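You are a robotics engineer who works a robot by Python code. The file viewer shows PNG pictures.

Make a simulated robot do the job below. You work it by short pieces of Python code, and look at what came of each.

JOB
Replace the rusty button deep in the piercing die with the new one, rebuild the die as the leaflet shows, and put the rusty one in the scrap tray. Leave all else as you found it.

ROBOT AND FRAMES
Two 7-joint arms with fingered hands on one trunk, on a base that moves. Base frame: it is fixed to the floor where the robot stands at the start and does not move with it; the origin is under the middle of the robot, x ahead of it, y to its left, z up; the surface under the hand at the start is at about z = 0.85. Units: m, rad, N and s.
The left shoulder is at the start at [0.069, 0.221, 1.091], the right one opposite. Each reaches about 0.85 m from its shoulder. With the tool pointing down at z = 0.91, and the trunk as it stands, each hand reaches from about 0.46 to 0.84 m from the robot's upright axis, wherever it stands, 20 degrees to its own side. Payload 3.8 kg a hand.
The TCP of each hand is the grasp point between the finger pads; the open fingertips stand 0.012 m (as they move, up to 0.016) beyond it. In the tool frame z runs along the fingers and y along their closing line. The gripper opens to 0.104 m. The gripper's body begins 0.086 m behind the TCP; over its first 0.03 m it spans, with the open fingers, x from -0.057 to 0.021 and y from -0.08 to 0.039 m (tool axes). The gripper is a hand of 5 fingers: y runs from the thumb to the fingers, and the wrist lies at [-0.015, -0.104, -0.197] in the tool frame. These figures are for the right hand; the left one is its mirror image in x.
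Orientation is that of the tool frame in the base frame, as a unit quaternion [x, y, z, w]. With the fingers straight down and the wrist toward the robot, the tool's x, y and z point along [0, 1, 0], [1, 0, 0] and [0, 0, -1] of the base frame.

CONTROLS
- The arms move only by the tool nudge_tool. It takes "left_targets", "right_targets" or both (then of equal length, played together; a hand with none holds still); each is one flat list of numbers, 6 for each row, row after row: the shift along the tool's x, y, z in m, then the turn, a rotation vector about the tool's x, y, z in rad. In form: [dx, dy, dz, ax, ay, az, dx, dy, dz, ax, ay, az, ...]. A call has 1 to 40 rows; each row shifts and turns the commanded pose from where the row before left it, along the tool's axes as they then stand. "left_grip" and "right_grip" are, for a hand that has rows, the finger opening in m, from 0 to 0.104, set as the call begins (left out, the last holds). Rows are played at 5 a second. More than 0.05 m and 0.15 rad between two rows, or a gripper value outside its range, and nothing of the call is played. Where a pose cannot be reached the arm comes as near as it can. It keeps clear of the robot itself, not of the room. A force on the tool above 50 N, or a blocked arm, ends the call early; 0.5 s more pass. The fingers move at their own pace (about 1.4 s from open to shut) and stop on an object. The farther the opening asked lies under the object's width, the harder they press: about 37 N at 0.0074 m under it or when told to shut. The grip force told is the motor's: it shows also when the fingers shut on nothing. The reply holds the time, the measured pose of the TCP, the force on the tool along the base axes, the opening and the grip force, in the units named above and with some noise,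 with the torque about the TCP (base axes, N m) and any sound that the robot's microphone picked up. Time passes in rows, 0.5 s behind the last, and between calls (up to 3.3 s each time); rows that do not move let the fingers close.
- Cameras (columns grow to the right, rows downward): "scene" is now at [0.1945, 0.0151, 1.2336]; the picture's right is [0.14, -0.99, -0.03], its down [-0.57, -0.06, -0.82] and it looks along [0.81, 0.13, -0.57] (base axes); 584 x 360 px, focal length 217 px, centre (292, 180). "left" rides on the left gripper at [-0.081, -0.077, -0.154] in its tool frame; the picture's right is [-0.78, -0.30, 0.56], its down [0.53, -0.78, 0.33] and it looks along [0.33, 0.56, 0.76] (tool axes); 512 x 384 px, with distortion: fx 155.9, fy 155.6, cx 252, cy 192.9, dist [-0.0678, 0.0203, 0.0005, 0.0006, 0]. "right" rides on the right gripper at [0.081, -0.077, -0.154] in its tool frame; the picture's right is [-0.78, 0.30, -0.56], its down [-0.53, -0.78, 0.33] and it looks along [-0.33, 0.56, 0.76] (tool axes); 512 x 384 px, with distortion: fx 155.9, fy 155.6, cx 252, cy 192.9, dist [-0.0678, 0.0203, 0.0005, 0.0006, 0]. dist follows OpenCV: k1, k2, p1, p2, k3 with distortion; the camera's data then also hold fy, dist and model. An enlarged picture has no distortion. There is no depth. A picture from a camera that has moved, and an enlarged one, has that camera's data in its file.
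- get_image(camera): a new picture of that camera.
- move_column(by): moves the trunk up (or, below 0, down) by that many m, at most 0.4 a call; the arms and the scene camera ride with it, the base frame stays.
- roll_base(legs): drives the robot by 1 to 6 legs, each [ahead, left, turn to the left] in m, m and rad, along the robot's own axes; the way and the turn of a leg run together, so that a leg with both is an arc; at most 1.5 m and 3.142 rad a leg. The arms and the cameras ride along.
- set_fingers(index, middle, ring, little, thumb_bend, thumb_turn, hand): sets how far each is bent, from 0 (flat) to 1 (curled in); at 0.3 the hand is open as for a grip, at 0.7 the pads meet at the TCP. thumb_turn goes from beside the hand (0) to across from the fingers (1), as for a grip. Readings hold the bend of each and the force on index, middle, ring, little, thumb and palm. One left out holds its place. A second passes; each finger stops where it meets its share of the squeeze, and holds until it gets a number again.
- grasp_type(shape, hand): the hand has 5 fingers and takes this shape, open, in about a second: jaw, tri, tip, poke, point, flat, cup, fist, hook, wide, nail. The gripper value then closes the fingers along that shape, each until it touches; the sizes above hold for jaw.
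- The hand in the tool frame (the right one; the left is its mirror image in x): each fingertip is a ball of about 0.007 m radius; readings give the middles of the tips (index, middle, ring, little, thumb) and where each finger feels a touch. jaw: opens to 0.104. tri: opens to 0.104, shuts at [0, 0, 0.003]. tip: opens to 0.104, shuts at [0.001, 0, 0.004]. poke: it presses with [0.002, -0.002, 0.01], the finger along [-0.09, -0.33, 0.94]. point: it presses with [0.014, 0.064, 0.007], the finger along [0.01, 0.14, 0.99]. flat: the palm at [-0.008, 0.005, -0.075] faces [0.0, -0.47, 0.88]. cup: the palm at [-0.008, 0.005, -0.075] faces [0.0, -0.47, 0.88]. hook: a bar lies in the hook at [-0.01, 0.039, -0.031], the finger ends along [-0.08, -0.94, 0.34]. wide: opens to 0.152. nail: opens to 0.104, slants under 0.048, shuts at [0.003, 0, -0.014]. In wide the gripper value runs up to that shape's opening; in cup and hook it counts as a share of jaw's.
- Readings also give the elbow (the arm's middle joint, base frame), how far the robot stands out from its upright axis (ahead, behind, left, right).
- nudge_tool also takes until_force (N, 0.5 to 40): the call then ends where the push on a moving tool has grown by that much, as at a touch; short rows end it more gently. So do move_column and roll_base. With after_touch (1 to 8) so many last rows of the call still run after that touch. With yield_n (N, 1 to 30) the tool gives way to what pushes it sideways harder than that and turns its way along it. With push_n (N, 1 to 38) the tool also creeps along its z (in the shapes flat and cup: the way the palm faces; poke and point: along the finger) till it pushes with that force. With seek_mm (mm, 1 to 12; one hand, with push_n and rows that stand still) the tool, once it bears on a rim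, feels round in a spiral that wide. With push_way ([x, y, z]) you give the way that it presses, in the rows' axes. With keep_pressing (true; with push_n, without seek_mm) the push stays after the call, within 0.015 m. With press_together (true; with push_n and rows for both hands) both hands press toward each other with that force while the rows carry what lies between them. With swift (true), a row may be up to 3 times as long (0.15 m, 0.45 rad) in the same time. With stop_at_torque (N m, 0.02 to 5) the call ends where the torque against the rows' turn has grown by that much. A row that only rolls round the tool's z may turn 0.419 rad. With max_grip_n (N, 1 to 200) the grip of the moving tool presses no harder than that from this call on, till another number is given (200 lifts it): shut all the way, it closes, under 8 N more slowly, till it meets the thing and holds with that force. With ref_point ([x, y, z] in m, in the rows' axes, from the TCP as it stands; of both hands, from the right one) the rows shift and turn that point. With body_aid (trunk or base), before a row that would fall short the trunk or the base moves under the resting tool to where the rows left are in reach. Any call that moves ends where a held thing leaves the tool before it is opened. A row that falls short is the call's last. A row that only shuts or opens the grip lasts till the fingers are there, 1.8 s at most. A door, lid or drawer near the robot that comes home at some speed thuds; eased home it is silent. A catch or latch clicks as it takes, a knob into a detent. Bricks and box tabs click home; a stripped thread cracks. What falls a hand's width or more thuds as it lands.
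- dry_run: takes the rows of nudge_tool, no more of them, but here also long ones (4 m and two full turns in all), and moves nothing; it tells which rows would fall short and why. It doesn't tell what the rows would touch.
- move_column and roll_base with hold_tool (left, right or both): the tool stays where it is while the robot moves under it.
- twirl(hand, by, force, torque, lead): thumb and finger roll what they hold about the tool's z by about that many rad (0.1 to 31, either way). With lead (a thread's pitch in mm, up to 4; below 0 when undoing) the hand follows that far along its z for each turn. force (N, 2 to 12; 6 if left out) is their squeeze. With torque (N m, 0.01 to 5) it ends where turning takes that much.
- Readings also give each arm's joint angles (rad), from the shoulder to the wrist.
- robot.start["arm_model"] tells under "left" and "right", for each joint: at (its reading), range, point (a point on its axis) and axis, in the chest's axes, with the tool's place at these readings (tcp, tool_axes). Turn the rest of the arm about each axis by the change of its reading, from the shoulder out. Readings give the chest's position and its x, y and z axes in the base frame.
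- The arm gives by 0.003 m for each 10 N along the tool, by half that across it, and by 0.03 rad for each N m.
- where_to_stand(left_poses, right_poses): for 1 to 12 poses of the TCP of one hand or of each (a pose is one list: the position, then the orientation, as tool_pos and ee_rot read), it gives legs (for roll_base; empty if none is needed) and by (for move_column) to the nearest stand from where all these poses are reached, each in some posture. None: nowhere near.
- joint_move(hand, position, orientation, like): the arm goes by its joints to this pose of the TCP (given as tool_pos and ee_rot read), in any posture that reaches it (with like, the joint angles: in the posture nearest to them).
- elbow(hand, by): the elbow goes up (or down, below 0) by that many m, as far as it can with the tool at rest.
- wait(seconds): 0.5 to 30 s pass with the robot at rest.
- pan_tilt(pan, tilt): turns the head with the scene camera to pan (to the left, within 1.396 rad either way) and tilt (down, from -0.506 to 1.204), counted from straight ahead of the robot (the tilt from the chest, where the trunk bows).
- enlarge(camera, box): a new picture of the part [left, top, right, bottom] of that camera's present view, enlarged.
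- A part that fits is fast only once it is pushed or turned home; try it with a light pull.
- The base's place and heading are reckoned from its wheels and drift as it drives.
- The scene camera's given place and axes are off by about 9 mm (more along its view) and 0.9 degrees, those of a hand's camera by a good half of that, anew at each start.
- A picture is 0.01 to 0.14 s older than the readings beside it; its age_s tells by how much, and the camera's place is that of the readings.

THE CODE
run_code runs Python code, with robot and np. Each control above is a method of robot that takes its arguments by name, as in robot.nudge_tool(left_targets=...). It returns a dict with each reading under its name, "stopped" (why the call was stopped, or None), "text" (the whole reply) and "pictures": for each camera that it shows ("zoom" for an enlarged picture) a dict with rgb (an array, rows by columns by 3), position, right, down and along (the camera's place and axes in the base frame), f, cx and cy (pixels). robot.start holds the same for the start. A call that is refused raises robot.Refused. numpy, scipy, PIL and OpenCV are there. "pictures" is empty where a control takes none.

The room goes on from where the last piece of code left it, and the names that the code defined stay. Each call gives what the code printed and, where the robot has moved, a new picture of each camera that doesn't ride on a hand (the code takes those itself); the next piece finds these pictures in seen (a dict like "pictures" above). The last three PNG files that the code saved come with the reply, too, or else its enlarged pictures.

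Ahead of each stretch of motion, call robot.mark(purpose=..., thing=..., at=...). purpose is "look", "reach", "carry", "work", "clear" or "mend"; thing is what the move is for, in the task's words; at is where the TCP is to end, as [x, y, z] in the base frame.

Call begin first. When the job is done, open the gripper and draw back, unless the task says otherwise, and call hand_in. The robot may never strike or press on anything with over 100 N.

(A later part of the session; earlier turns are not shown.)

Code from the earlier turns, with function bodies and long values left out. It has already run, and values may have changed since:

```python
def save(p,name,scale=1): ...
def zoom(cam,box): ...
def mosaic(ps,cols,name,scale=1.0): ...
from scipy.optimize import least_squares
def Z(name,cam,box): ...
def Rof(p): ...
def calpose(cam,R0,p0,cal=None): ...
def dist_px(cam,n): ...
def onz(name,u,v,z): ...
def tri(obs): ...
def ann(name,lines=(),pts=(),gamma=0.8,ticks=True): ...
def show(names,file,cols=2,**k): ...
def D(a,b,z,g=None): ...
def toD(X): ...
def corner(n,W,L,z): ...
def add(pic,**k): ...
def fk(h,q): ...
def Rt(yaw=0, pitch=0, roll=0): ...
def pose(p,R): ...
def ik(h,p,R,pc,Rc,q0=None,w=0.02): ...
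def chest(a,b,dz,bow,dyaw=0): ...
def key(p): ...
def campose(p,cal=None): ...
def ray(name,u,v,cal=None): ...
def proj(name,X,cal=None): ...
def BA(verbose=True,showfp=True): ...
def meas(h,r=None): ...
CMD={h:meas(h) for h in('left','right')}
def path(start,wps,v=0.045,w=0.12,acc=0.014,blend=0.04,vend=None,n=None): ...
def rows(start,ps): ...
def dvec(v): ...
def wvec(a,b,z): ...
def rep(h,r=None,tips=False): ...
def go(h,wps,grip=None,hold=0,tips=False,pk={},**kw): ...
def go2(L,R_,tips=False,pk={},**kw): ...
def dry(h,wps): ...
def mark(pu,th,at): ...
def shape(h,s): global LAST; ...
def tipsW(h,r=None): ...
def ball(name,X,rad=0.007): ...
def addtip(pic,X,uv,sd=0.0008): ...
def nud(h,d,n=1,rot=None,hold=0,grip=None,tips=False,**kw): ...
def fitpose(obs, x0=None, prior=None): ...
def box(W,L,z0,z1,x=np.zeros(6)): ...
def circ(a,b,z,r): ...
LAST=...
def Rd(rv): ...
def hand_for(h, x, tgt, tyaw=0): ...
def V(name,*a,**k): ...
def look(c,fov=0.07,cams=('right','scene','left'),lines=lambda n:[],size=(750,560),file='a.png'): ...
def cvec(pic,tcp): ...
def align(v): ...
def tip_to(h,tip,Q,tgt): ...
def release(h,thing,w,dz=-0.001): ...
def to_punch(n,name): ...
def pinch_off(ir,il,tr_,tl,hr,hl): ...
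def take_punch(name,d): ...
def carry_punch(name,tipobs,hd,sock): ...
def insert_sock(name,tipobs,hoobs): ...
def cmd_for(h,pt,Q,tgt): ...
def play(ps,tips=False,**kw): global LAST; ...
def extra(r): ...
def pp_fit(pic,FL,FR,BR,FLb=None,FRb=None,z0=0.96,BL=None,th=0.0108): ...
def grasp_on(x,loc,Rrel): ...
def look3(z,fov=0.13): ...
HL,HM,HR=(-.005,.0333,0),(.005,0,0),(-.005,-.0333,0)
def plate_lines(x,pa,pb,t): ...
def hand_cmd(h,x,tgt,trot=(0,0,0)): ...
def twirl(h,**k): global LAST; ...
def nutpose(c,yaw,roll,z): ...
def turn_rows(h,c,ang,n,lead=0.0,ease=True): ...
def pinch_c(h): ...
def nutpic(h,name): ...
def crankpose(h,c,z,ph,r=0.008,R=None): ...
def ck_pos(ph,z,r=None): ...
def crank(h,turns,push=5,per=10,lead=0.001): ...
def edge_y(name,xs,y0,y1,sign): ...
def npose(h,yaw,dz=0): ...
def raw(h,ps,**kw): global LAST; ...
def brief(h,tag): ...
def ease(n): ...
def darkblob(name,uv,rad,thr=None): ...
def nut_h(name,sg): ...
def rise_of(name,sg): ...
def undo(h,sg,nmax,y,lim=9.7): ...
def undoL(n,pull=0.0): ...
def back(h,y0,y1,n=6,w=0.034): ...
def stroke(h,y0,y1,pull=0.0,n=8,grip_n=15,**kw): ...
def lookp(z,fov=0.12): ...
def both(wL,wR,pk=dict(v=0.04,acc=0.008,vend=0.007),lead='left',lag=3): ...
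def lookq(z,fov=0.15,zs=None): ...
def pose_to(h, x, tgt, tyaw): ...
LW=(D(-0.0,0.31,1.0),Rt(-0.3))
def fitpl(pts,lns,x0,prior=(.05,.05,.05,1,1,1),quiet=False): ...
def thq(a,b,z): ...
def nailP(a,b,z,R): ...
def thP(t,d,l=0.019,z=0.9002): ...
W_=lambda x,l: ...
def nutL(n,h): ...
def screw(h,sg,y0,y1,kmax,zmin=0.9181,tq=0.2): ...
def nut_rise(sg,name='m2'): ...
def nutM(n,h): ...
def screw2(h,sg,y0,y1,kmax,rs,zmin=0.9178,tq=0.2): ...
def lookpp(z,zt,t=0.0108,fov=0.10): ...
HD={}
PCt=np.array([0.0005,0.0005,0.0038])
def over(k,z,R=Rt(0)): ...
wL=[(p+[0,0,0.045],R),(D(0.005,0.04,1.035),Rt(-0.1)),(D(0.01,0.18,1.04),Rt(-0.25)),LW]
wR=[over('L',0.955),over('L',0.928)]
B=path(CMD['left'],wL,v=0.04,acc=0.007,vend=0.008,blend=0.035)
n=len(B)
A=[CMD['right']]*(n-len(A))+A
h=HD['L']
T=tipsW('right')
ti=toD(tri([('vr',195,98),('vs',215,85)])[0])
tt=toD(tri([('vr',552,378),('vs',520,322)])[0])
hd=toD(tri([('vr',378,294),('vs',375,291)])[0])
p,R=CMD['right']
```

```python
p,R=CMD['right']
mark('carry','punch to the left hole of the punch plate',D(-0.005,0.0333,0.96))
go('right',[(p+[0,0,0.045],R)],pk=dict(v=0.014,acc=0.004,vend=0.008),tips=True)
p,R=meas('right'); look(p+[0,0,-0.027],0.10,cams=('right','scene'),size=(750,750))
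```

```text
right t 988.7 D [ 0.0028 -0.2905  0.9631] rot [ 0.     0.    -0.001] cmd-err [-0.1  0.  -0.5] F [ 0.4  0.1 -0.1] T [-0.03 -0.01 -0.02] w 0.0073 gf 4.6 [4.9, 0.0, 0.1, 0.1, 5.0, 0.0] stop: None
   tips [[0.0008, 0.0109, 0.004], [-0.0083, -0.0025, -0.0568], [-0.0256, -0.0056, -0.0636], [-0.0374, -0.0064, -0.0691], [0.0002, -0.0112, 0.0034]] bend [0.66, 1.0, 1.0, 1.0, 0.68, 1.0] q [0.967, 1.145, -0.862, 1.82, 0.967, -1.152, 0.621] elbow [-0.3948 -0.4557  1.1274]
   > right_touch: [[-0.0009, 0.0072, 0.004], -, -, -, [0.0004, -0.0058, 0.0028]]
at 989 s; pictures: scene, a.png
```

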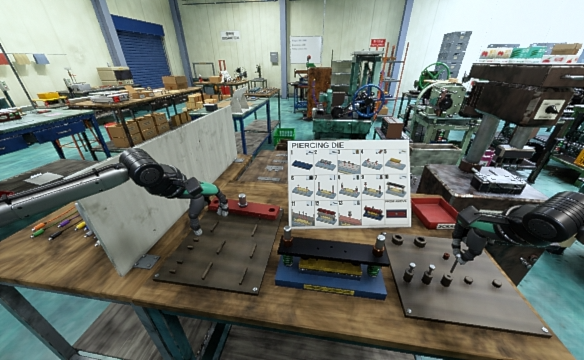

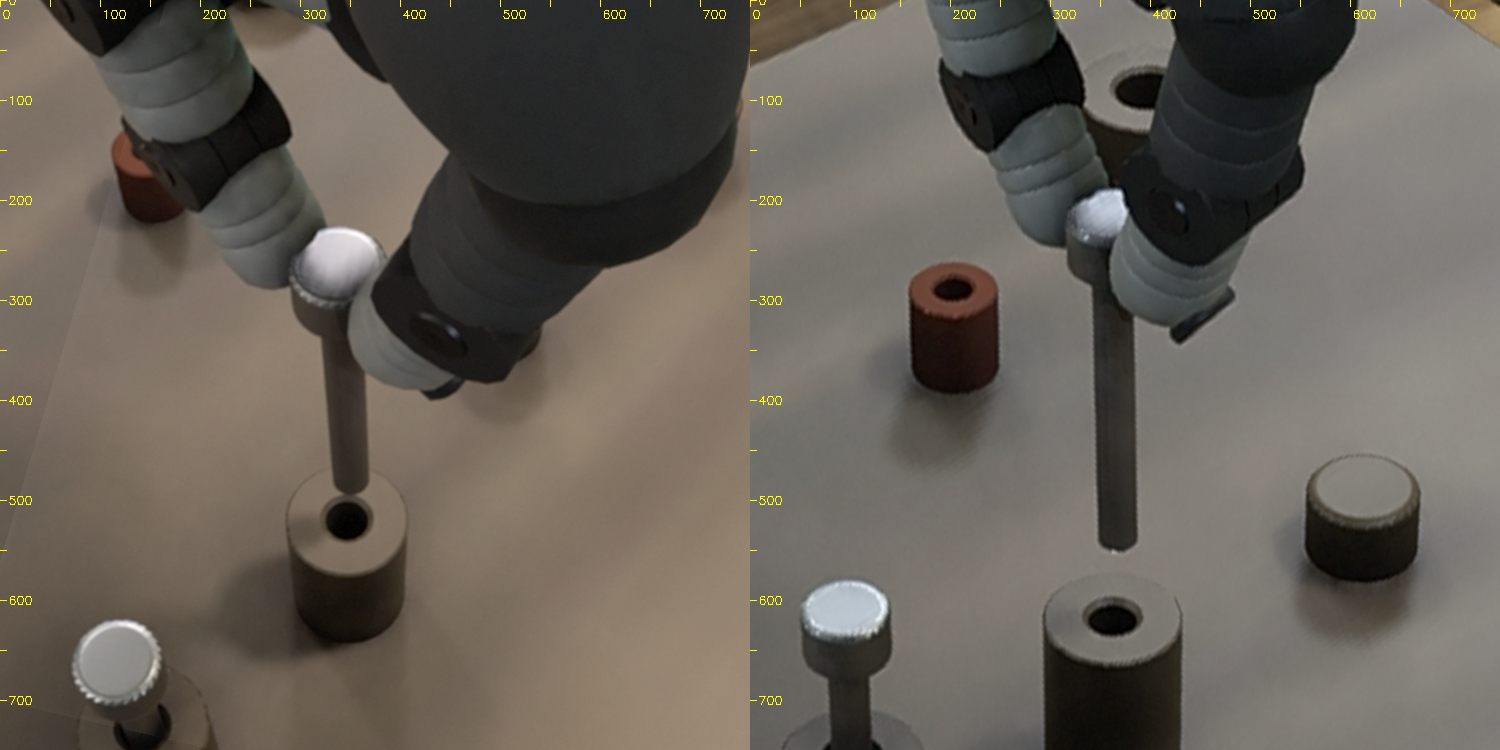

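```python
def punch_to(hole,tip_off=(0.0,0.0)):
    p,R=CMD['right']; c=toD(p)
    pT=D(hole[0]-0.0005-tip_off[0],hole[1]-0.0005-tip_off[1],1.0075)
    wps=[(D(c[0]+0.01,c[1]+0.02,1.01),R),(D(0.042,-0.13,1.028),R),(D(0.035,-0.085,1.028),R),(pT+wvec(0.002,-0.004,0.012),R),(pT,R)]
    mark('carry','punch to its hole in the punch plate',pT)
    go('right',wps,pk=dict(v=0.03,acc=0.006,vend=0.004,blend=0.03),tips=True)
    punch_look(hole)
def punch_look(hole,z=0.975,fov=0.045):
    for n,k in (('vr','right'),('vs','scene'),('vl','left')): V(n,k,D(hole[0],hole[1],z),fov,(560,900),maxtiles=5)
    ln=[np.array([D(hole[0],hole[1],zz) for zz in (0.935,0.94)]),np.array([D(hole[0],hole[1],zz) for zz in (1.01,1.015)])]
    mosaic([ann(n,gamma=.45,lines=ln) for n in ('vr','vs','vl')],3,'a.png')
punch_to(HL)
```

```text
right t 992.6 D [-0.0056  0.0316  1.0063] rot [ 0.     0.    -0.001] cmd-err [-0.1 -1.2 -1.2] F [ 0.  -1.  -1.3] T [-0.01 -0.01  0.01] w 0.0073 gf 4.8 [4.6, 0.0, 0.0, 0.0, 4.6, 0.1] stop: None
   tips [[0.0008, 0.0109, 0.004], [-0.0083, -0.0025, -0.0568], [-0.0258, -0.0041, -0.0643], [-0.0374, -0.0064, -0.0691], [0.0005, -0.0112, 0.0025]] bend [0.66, 1.0, 1.0, 1.0, 0.68, 1.0] q [1.278, 0.328, -1.133, 1.681, 0.628, -1.632, 1.1] elbow [-0.2457 -0.268   1.1062]
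   > right_touch: [[0.0011, 0.0067, 0.0041], -, -, -, [0.001, -0.0046, 0.0028]]
at 993 s; pictures: scene, a.png
```

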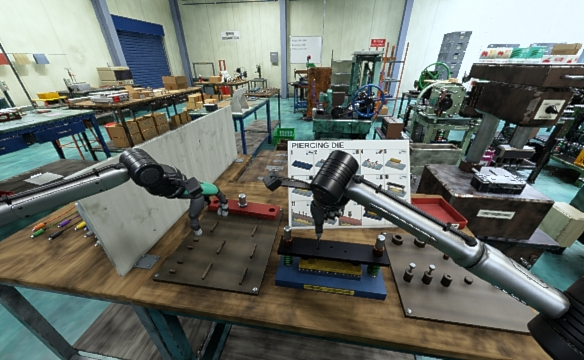

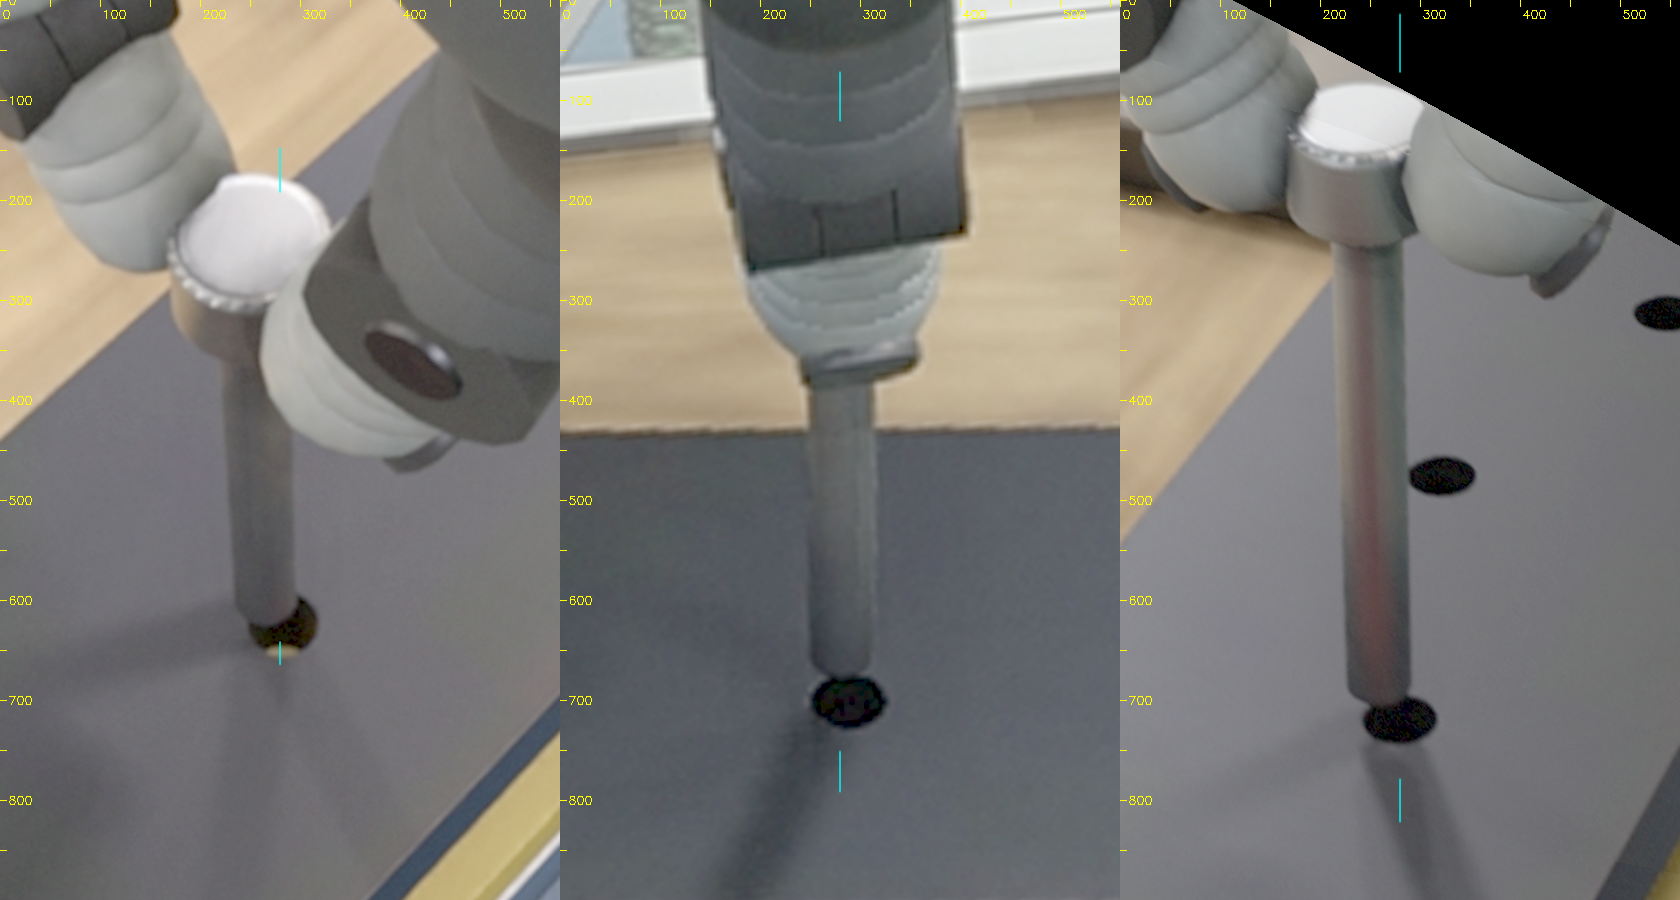

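```python
def punch_fix(hole,ho,tp,up,ztip=0.9475,gain=1.0):
    H=D(hole[0],hole[1],0.946); off={n:np.array(ho[n])-proj(n,H) for n in ho}
    X,e=tri([(n,*(np.array(tp[n])-off[n])) for n in tp])
    # upper point: only the column counts
    def res(q): return [ (lambda A,B: A[0]+(B[0]-A[0])*((up[n][1]-off[n][1])-A[1])/(B[1]-A[1])-(up[n][0]-off[n][0]))(proj(n,X),proj(n,X+wvec(q[0]*0.04,q[1]*0.04,0.04))) for n in up]
    q=least_squares(res,[0,0]).x
    print('tip',toD(X),e,'lean of top',q.round(3))
    Q=Rd((q[1],-q[0],0))
    p,R=CMD['right']; pm,_=meas('right')
    tgt=D(hole[0],hole[1],ztip)
    pn=p+(tgt+Q@(pm-X)-pm)*gain
    return pn,Q@R
pn,Rn=punch_fix(HL,{'vs':(289,702),'vl':(280,719),'vr':(283,625)},{'vs':(281,655),'vl':(259,688),'vr':(265,603)},{'vs':(281,400),'vl':(248,260)})
print(dvec(pn-CMD['right'][0]))
go('right',[(pn,Rn)],pk=dict(v=0.003,w=0.02,acc=0.0015,vend=0.001),until_force=2)
punch_look(HL,0.962,0.035)
```

```text
tip [-0.0034  0.0341  0.9497] [0.0003 0.0001 0.0002] lean of top [ 0.021 -0.005]
[-0.0028 -0.0005 -0.0022]
right t 993.6 D [-0.0083  0.0314  1.005 ] rot [-0.005 -0.016 -0.001] cmd-err [ 0.  -0.5  0.1] F [ 1.2 -0.1 -0.5] T [-0.03  0.01 -0.03] w 0.0073 gf 5.1 [4.5, 0.0, 0.1, 0.1, 4.5, 0.1] stop: None
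   > right_touch: [[0.0008, 0.0064, 0.0038], -, -, -, [0.0016, -0.005, 0.0029]]
at 994 s; pictures: scene, a.png
```

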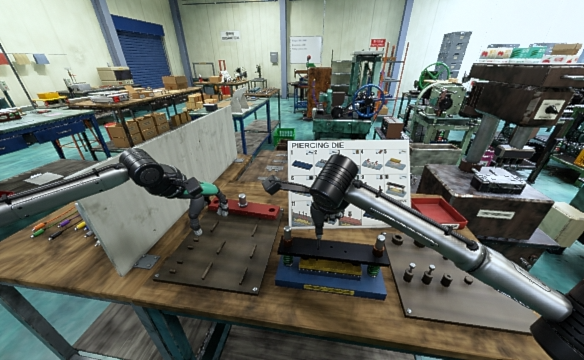

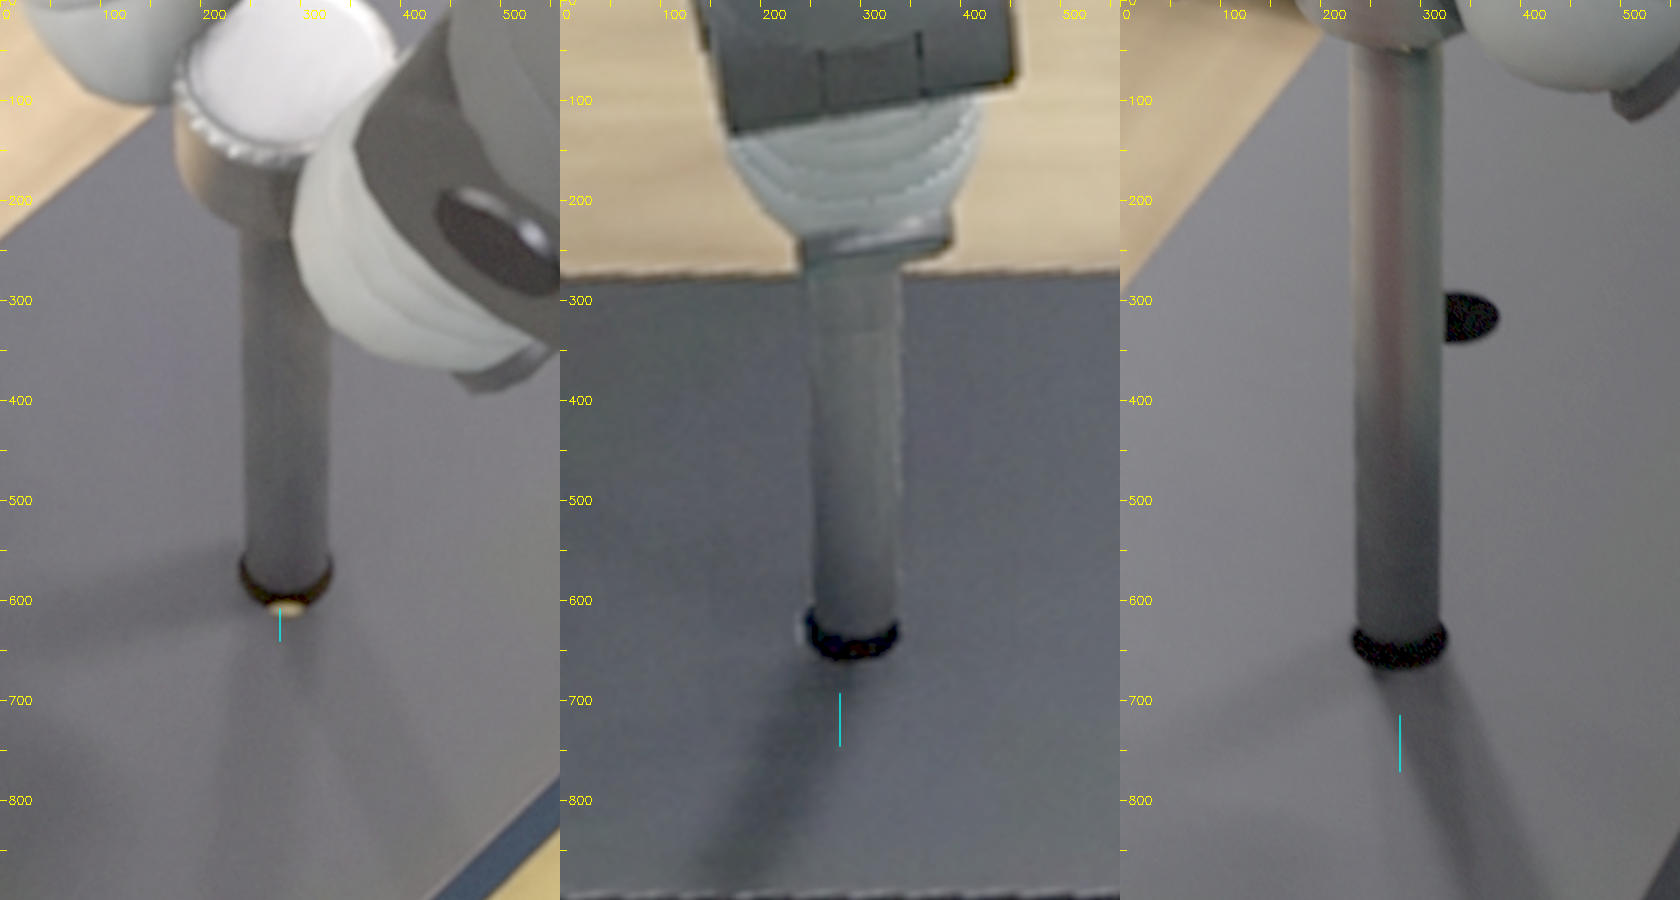

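```python
def punch_in(dab=(0,0),tot=0.047,lean=0.012):
    p,R=CMD['right']
    zs=[0.0012,0.0025,0.004,0.0065,0.010,0.014,0.018,0.022,0.026,0.030,0.034,0.037,0.0395,0.0415,0.043,0.0445,0.046,0.0475]
    zs=[z for z in zs if z<=tot+0.0006]
    ps=[(p+wvec(dab[0],dab[1]-0.0003*min(1,z/0.04),-z),Rd((lean*min(1,z/0.035),0,0))@R) for z in zs]
    mark('carry','punch down its hole',ps[-1][0])
    return play({'right':ps},until_force=2.5,tips=True)
punch_in((0,0.0002))
punch_look(HL,0.932,0.05)
```

```text
right t 998.0 D [-0.0085  0.0331  0.96  ] rot [ 0.003 -0.022 -0.001] cmd-err [-0.2  1.5  2.6] F [ 0.2 -0.2  1.9] T [-0.03  0.    0.  ] w 0.0073 gf 4.7 [4.8, 0.0, 0.1, 0.0, 5.9, 0.1] stop: stopped in row 18 (right hand): the force on the tool changed by as much as was asked; the commanded pose now lies on the row's line, as far along as the tool got
   tips [[0.0008, 0.0109, 0.004], [-0.0083, -0.0025, -0.0568], [-0.0258, -0.0041, -0.0643], [-0.0374, -0.0064, -0.0691], [-0.0008, -0.0109, 0.0028]] bend [0.66, 1.0, 1.0, 1.0, 0.68, 1.0] q [1.192, 0.353, -1.182, 1.7, 0.536, -1.55, 1.138] elbow [-0.2555 -0.2747  1.0888]
   > right_touch: [[-0.0001, 0.0064, 0.0038], -, -, -, [0.0007, -0.0065, 0.0056]]
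at 998 s; pictures: scene, a.png
```

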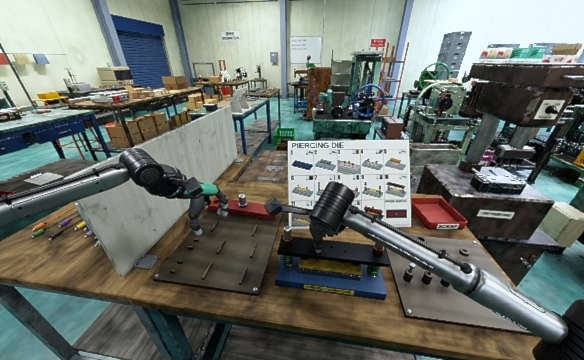

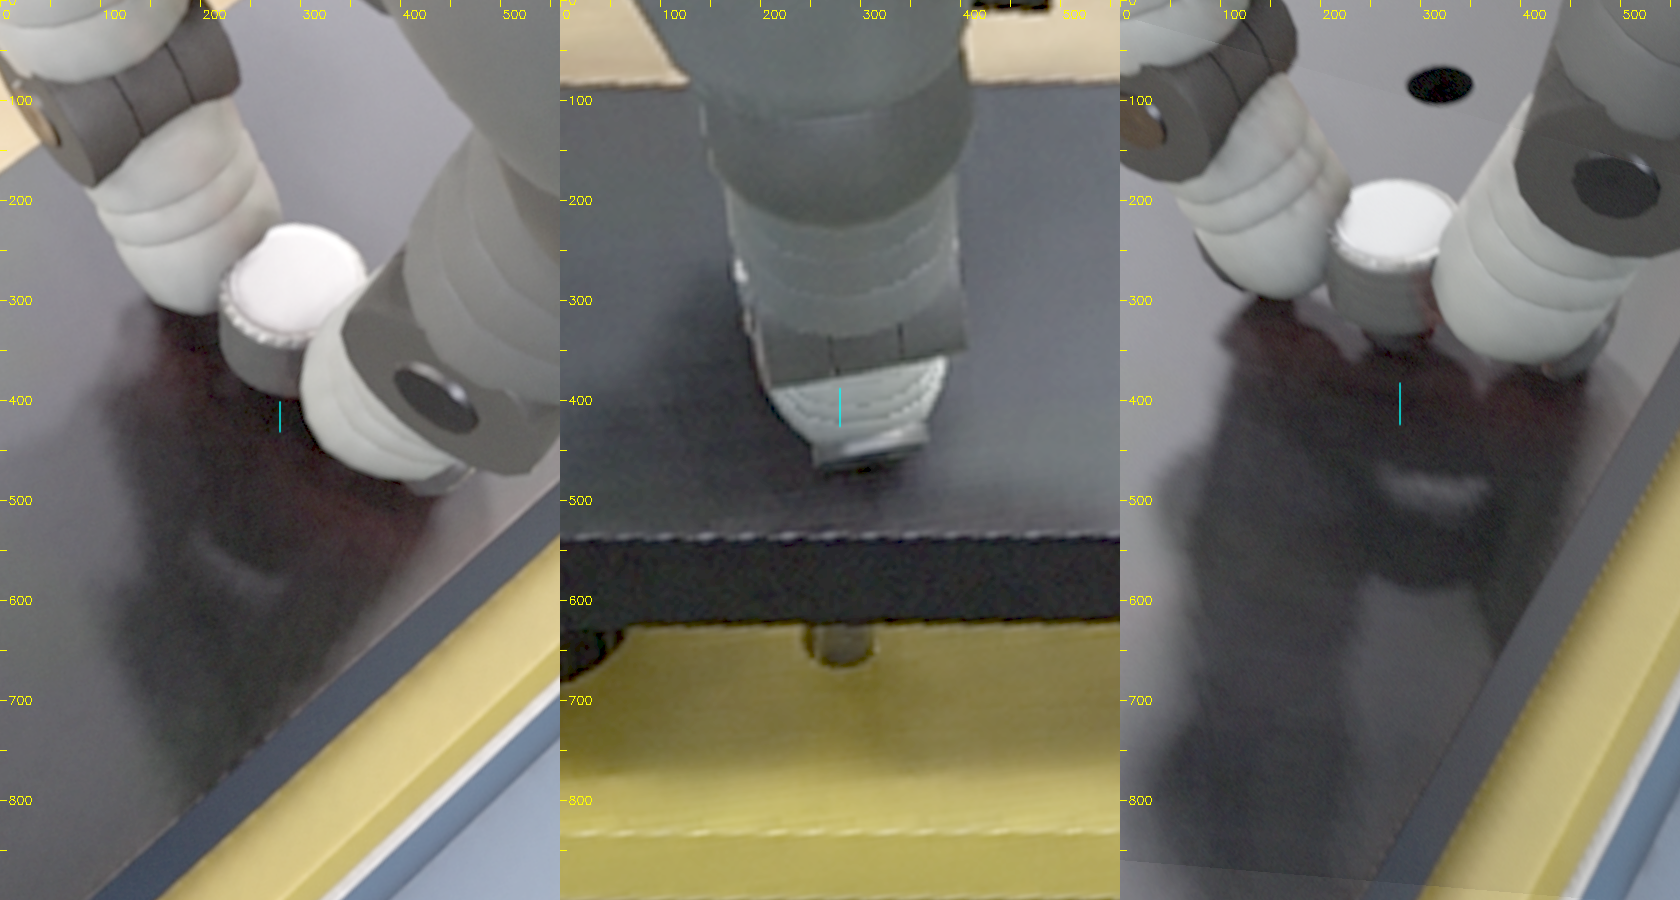

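```python
def punch_next(k,hole):
    CMD['right']=meas('right')
    release('right','punch in its hole',0.024,dz=0.0008)
    punch_look(hole,0.94,0.05)
    p,R=CMD['right']
    if k is None: return
    mark('reach','next punch in its socket',over(k,0.913)[0])
    go('right',[(p+[0,0,0.05],Rt(0)),(D(0.01,-0.06,1.035),Rt(0)),(D(0.008,-0.16,1.035),Rt(0)),over(k,0.97),over(k,0.928)],pk=dict(v=0.035,acc=0.008,vend=0.004,blend=0.03),tips=True)
    h=HD[k]; look(D(h[0],h[1],0.92),0.06,cams=('right','scene'),file='b.png')
punch_next('M',HL)
```

```text
right t 1000.0 D [-0.0082  0.0325  0.9606] rot [ 0.003 -0.022 -0.001] cmd-err [ 0.3 -0.6 -0.2] F [ 0.  -0.1 -1.1] T [0.07 0.02 0.02] w 0.0219 gf 0.1 [0.1, 0.0, 0.0, 0.1, 0.0, 0.1] stop: None
right t 1003.8 D [ 0.0045 -0.2454  0.9315] rot [ 0.003  0.    -0.004] cmd-err [-0.   0.3 -0.3] F [0.  0.  0.4] T [-0.01  0.03 -0.01] w 0.0219 gf 0.1 [0.0, 0.0, 0.0, 0.0, 0.0, 0.0] stop: None
   tips [[-0.0004, 0.0195, 0.0052], [-0.0089, -0.0041, -0.0476], [-0.0248, -0.0073, -0.056], [-0.0369, -0.0096, -0.0623], [0.0002, -0.0203, 0.0034]] bend [0.59, 0.93, 0.95, 0.96, 0.61, 1.0] q [0.93, 1.038, -0.899, 1.831, 0.831, -1.168, 0.724] elbow [-0.3774 -0.4406  1.1021]
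at 1004 s; pictures: scene, a.png, b.png
```

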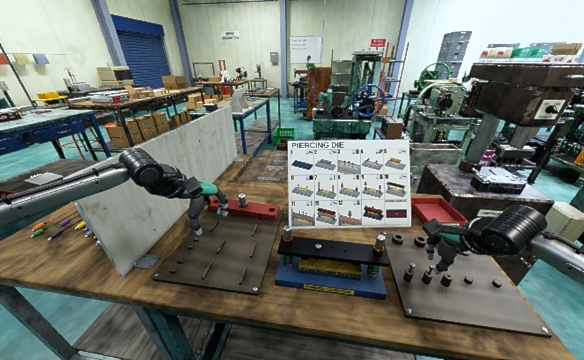

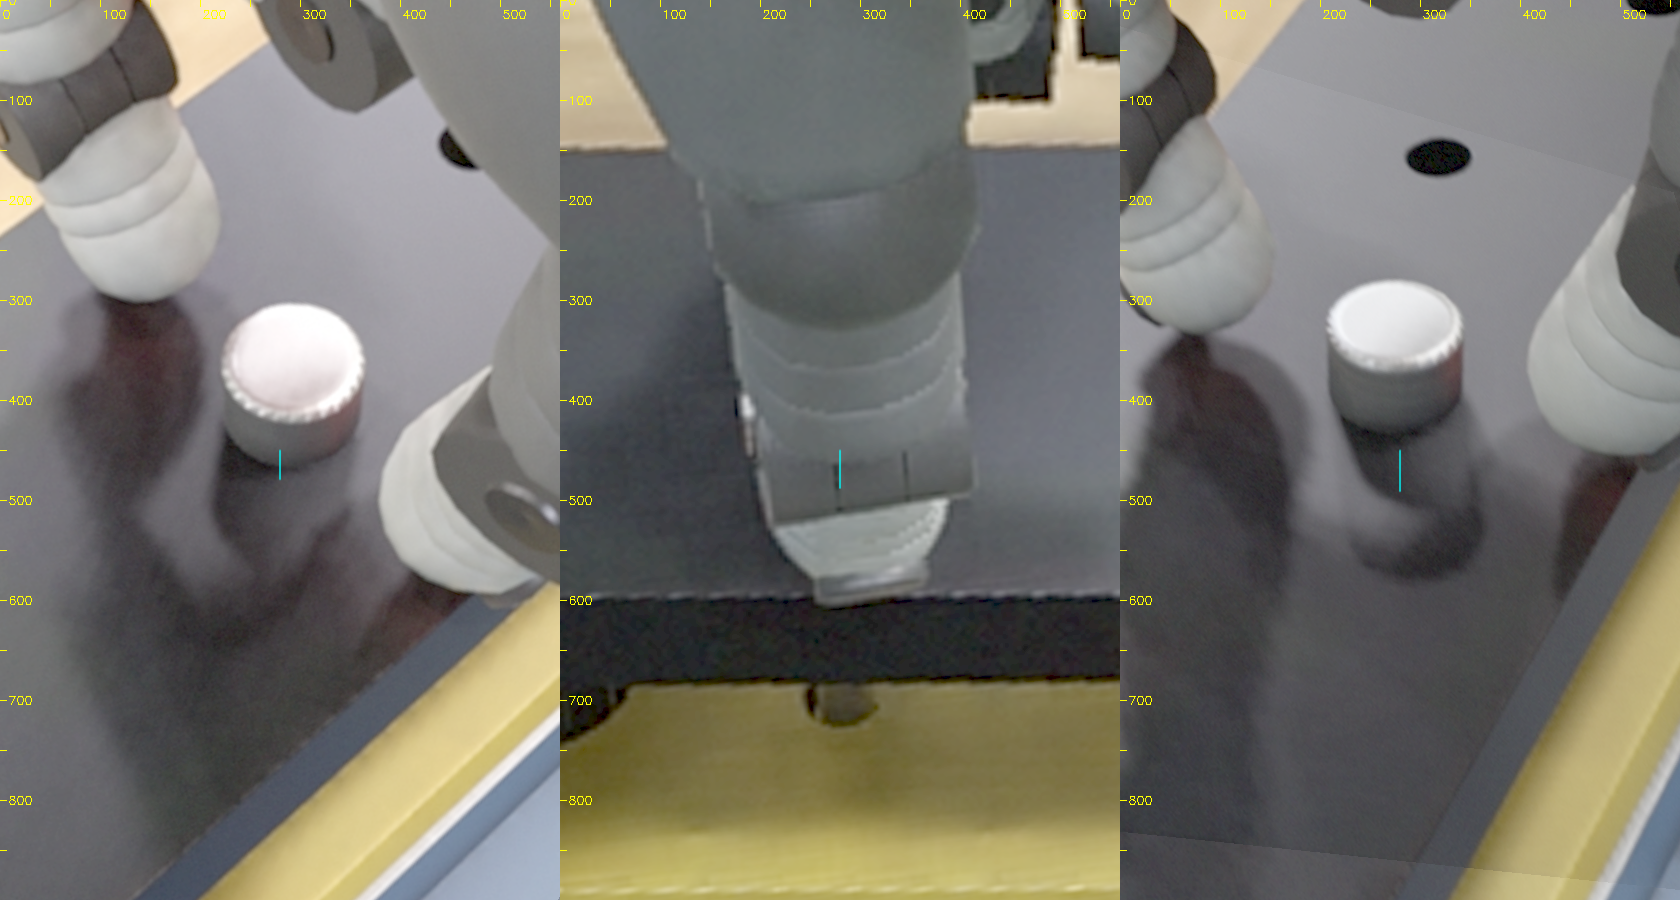

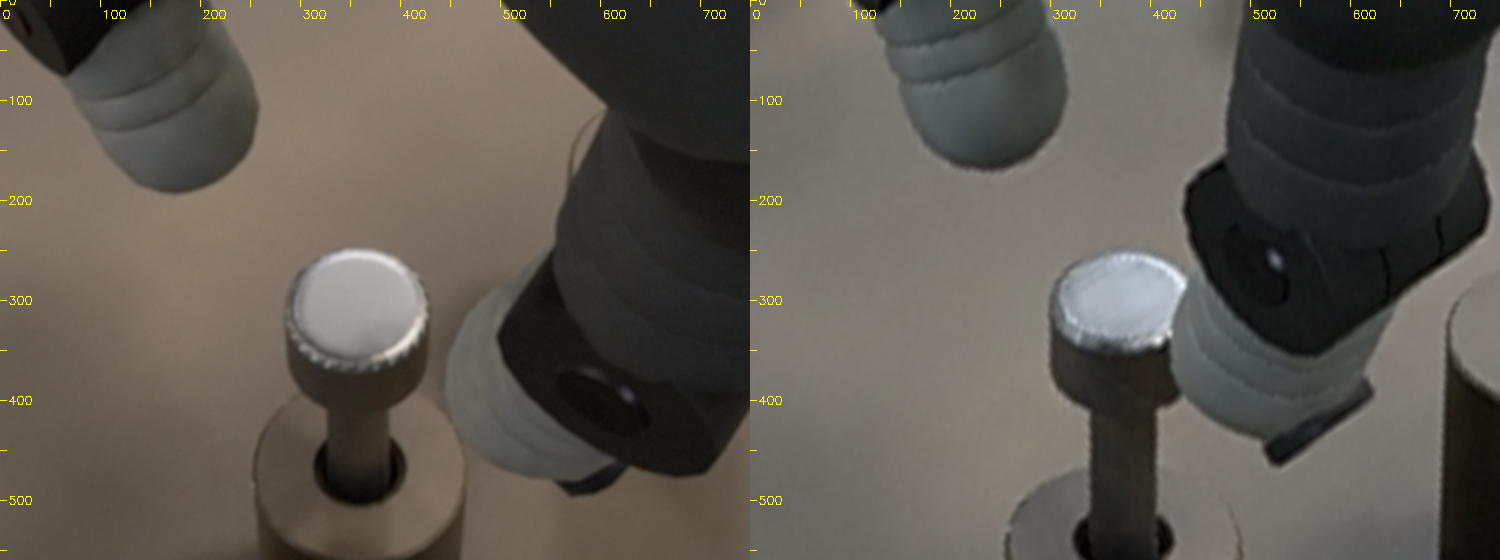

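```python
def punch_take(ir,tr_,hr,is_,ts,hs):
    ti=toD(tri([('vr',*ir),('vs',*is_)])[0]); tt=toD(tri([('vr',*tr_),('vs',*ts)])[0]); hd=toD(tri([('vr',*hr),('vs',*hs)])[0])
    d=hd-(ti+tt)/2; print('head - pinch',d)
    nud('right',(d[0],d[1],float(np.clip(d[2]-0.0043,-0.0155,-0.0125))),3)
    p,R=CMD['right']
    play({'right':[(p,R)]*2},right_grip=0.0,max_grip_n=5,tips=True)
    ff=LAST['right_finger forces']
    if min(ff[0],ff[4])>3 and LAST['right_width']>0.004:
        p,R=CMD['right']; mark('carry','punch out of its socket and to its hole',p+[0,0,0.045])
        go('right',[(p+[0,0,0.045],R)],pk=dict(v=0.014,acc=0.004,vend=0.008),tips=True)
    p,R=meas('right'); look(p+[0,0,-0.027],0.10,cams=('right','scene'),size=(750,750))
punch_take((175,110),(538,390),(357,306),(232,88),(513,350),(373,296))
```

```text
head - pinch [-0.0009  0.0003 -0.0075]
right t 1004.8 D [ 0.0042 -0.2451  0.9177] rot [ 0.003  0.    -0.004] cmd-err [ 0.6  0.2 -1.5] F [-0.   0.1 -0.1] T [ 0.03  0.04 -0.01] w 0.0219 gf 0.0 [0.0, 0.0, 0.0, 0.1, 0.0, 0.0] stop: None
right t 1006.2 D [ 0.0042 -0.2451  0.9179] rot [ 0.003  0.    -0.004] cmd-err [ 0.4  0.1 -0.8] F [ 0.7 -0.6  0.5] T [-0.02  0.    0.03] w 0.0033 gf 5.3 [6.2, 0.0, 0.0, 0.1, 6.1, 0.1] stop: None
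   tips [[0.001, 0.0088, 0.0046], [-0.009, -0.0043, -0.0516], [-0.0246, -0.0068, -0.061], [-0.0362, -0.0084, -0.0658], [-0.0007, -0.0124, 0.0032]] bend [0.66, 0.96, 0.98, 0.99, 0.68, 1.0] q [0.909, 1.037, -0.906, 1.826, 0.812, -1.143, 0.731] elbow [-0.3793 -0.4383  1.1022]
   > left_mean force: [0.12, -0.1, -0.11]
   > right_mean force: [-0.15, -0.09, 0.06]
   > right_touch: [[0.0008, 0.0049, 0.0052], -, -, -, [0.0015, -0.0071, 0.0044]]
at 1006 s; pictures: scene, a.png
```

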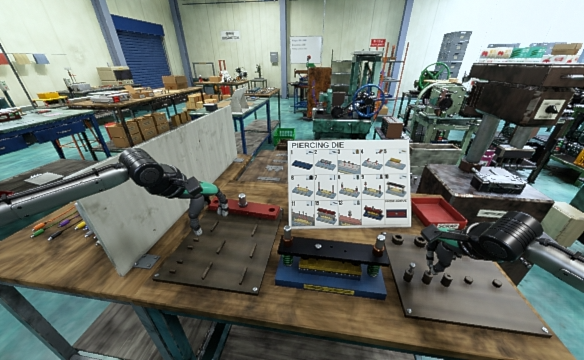

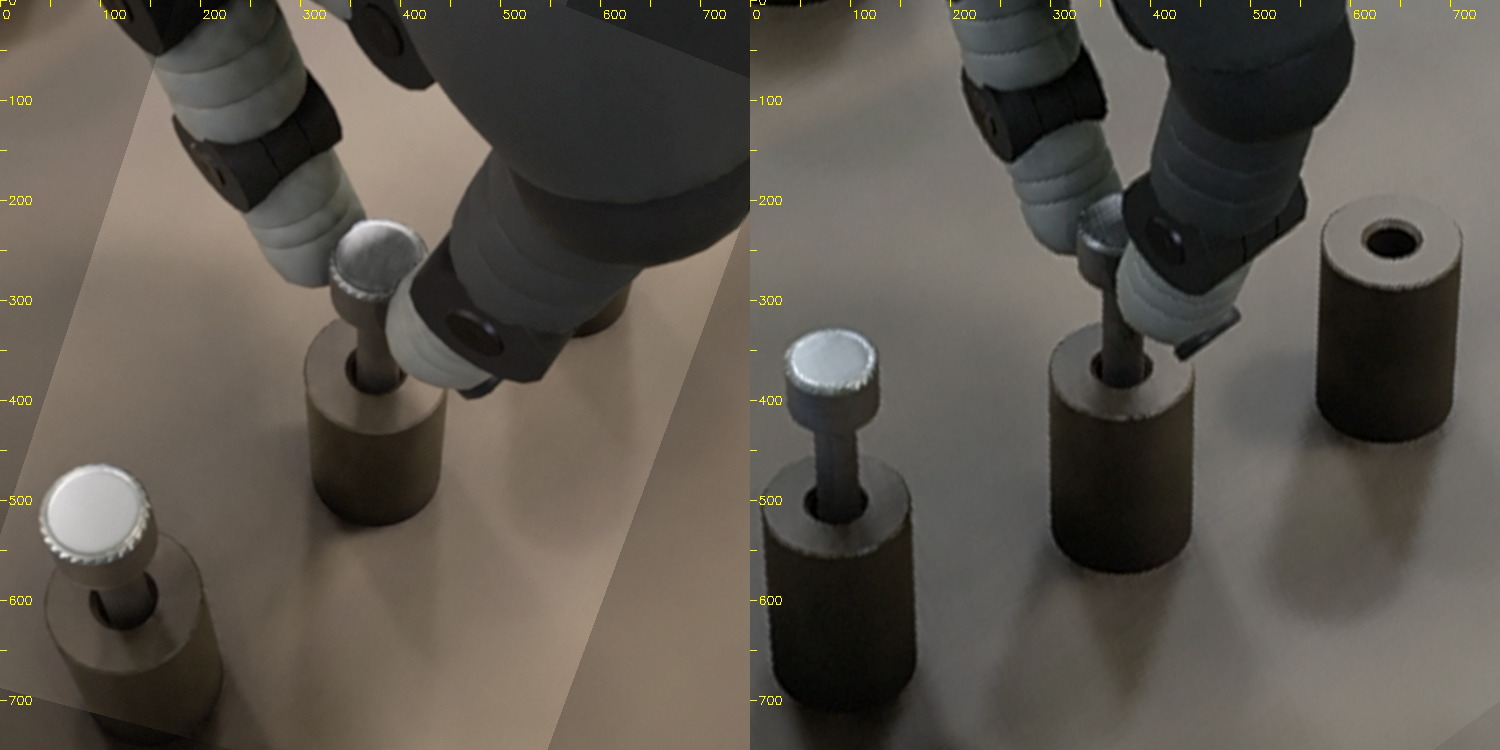

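```python
p,R=CMD['right']; mark('carry','punch to the middle hole of the punch plate',D(0.005,0,0.96))
go('right',[(p+[0,0,0.045],R)],pk=dict(v=0.014,acc=0.004,vend=0.008),tips=True)
p,R=meas('right'); look(p+[0,0,-0.027],0.10,cams=('right','scene'),size=(750,750))
```

```text
right t 1007.7 D [ 0.0049 -0.2464  0.963 ] rot [ 0.003  0.    -0.004] cmd-err [ 1.  -1.2 -0.4] F [-0.   0.8 -0.5] T [-0.04 -0.02 -0.01] w 0.0017 gf 5.0 [6.2, 0.0, 0.1, 0.1, 6.2, 0.0] stop: None
   tips [[0.001, 0.0088, 0.0046], [-0.0073, -0.0019, -0.0569], [-0.0256, -0.0065, -0.0646], [-0.0367, -0.0059, -0.0687], [-0.0007, -0.013, 0.0036]] bend [0.66, 1.0, 1.0, 1.0, 0.68, 1.0] q [0.97, 1.045, -0.862, 1.855, 0.876, -1.236, 0.703] elbow [-0.3731 -0.4399  1.1116]
   > right_touch: [[0.0006, 0.0056, 0.0048], -, -, -, [-0.0005, -0.0072, 0.0043]]
at 1008 s; pictures: scene, a.png
```

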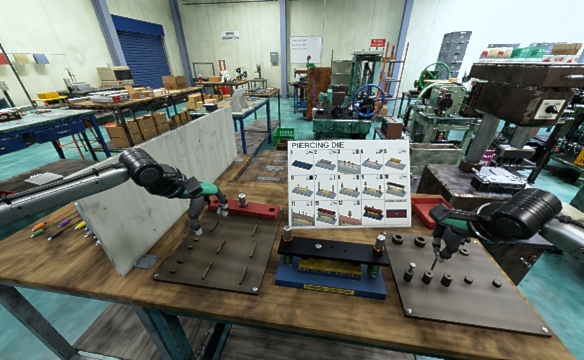

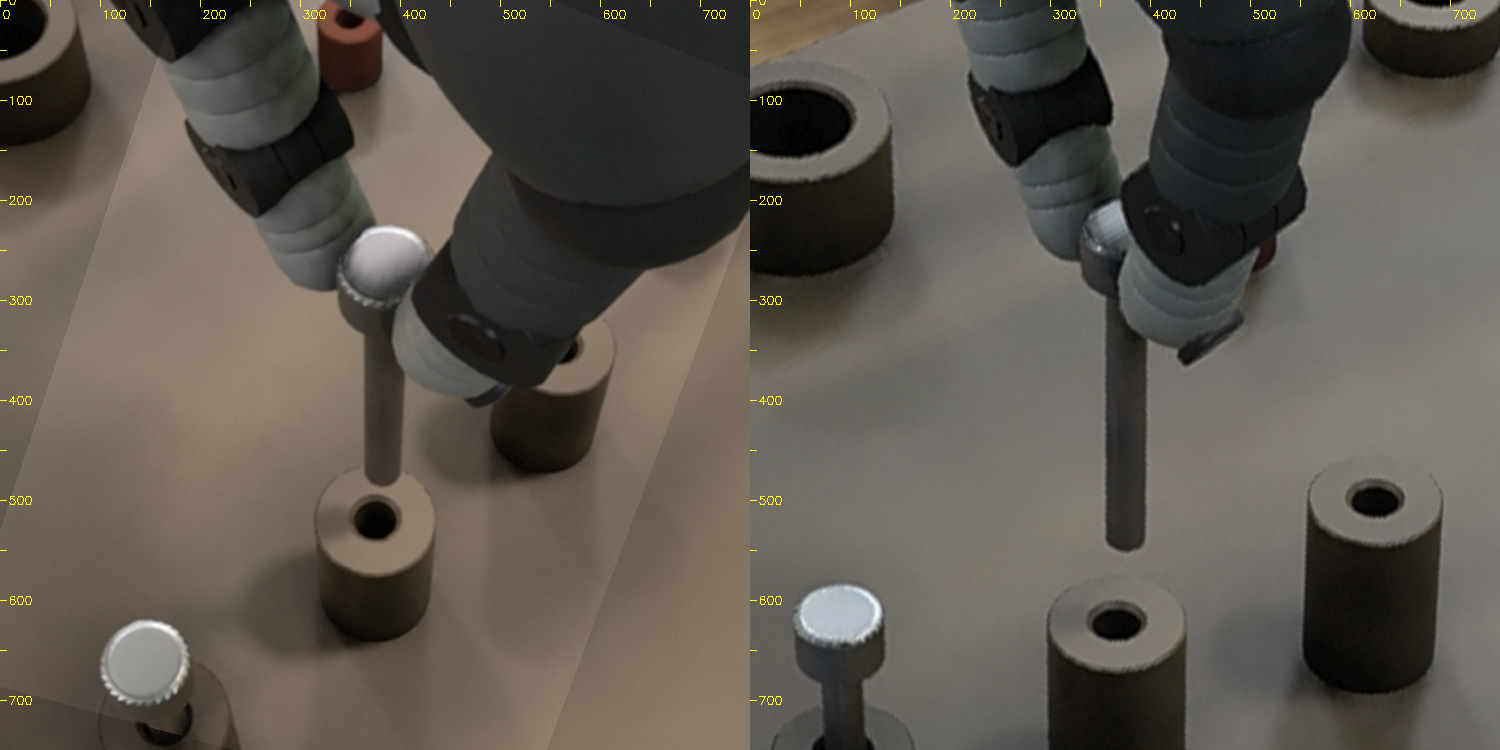

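```python
punch_to(HM,(0.0,0.0012))
```

```text
right t 1011.1 D [ 0.0037 -0.0021  1.0072] rot [ 0.003  0.    -0.004] cmd-err [-0.8 -0.4 -0.3] F [ 0.4 -0.7 -0.2] T [ 0.02 -0.03 -0.03] w 0.0017 gf 4.6 [6.1, 0.0, 0.0, 0.1, 6.0, 0.0] stop: None
   tips [[0.001, 0.0088, 0.0046], [-0.0073, -0.0019, -0.0569], [-0.0256, -0.0065, -0.0646], [-0.0367, -0.0059, -0.0687], [-0.0007, -0.013, 0.0036]] bend [0.66, 1.0, 1.0, 1.0, 0.68, 1.0] q [1.234, 0.407, -1.073, 1.716, 0.628, -1.614, 1.031] elbow [-0.2547 -0.2885  1.0983]
   > right_touch: [[0.0007, 0.0055, 0.0045], -, -, -, [-0.0001, -0.0074, 0.0041]]
at 1011 s; pictures: scene, a.png
```

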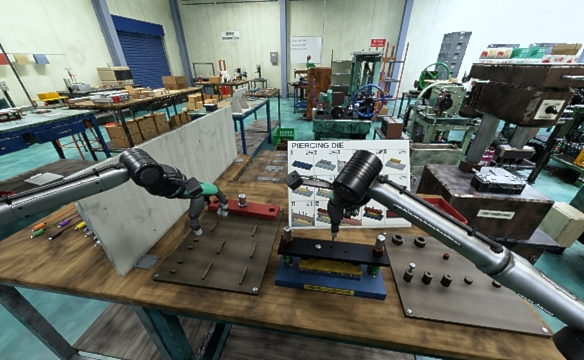

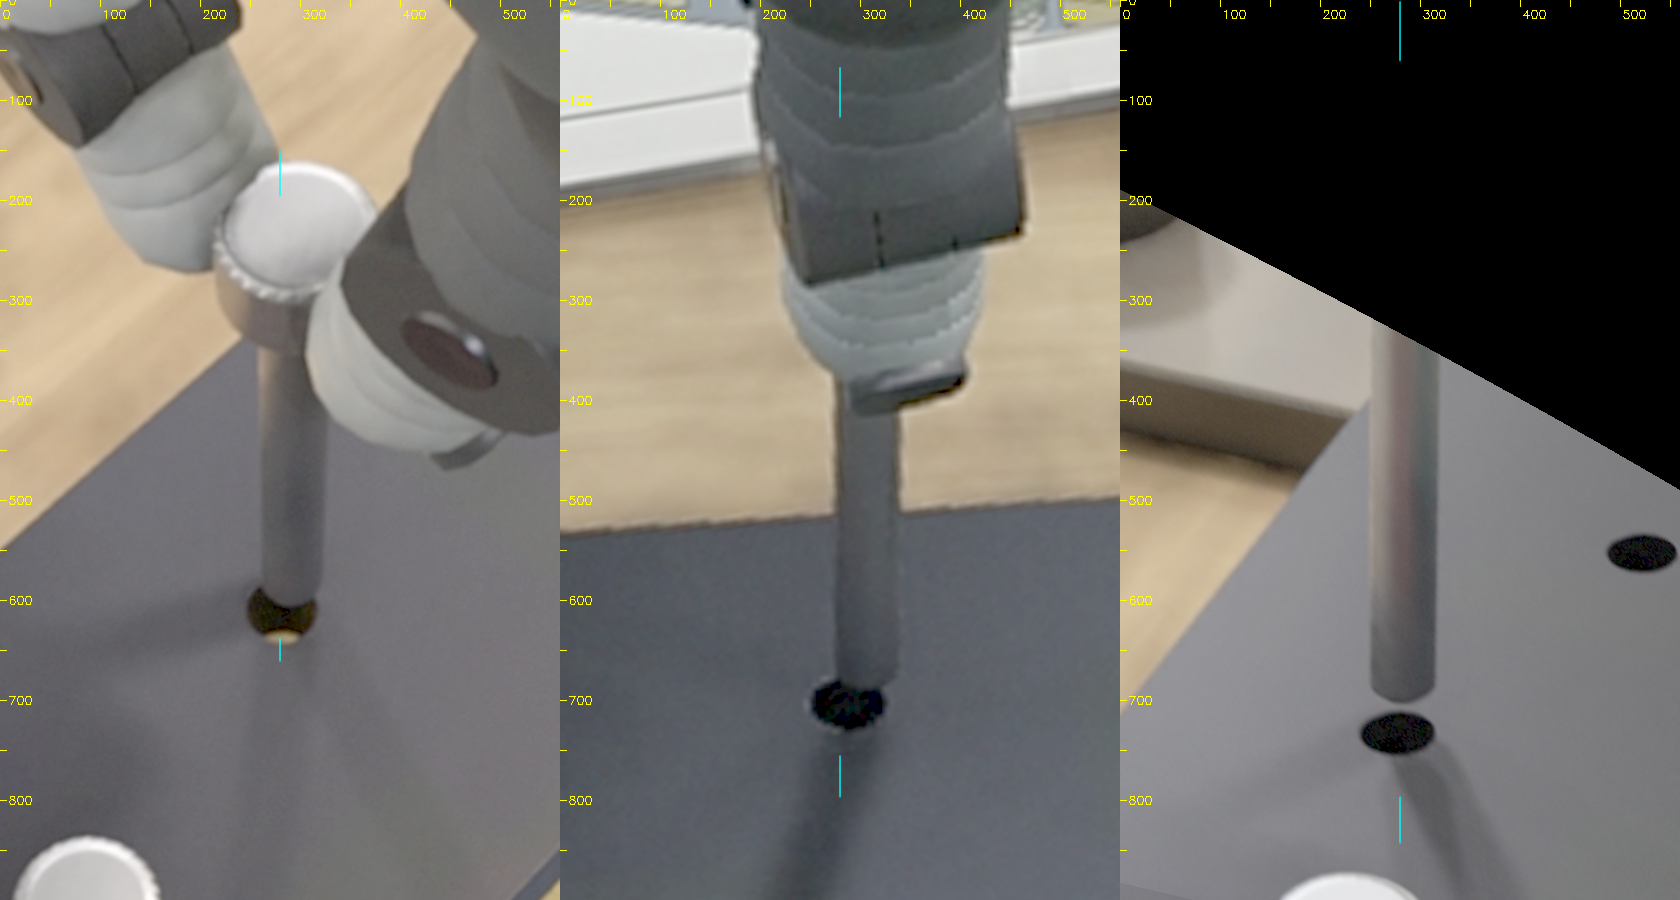

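```python
pn,Rn=punch_fix(HM,{'vs':(288,704),'vl':(277,733),'vr':(281,613)},{'vs':(307,668),'vl':(283,686),'vr':(292,580)},{'vs':(307,430),'vl':(284,360),'vr':(293,400)})
print(dvec(pn-CMD['right'][0]))
go('right',[(pn,Rn)],pk=dict(v=0.003,w=0.02,acc=0.0015,vend=0.001),until_force=2)
punch_look(HM,0.962,0.035)
```

```text
tip [ 0.0052 -0.0016  0.9498] [0.     0.0001 0.0001] lean of top [-0.004  0.004]
[ 0.0001  0.0014 -0.0023]
right t 1011.9 D [ 0.0028 -0.0007  1.0047] rot [ 0.01   0.01  -0.004] cmd-err [-1.5 -0.3 -0.4] F [-0.2  0.7  0.4] T [-0.03  0.01 -0.05] w 0.0 gf 5.1 [5.9, 0.0, 0.0, 0.0, 5.7, 0.0] stop: None
   > right_touch: [[0.0005, 0.0057, 0.0044], -, -, -, [0.0014, -0.006, 0.0041]]
at 1012 s; pictures: scene, a.png
```

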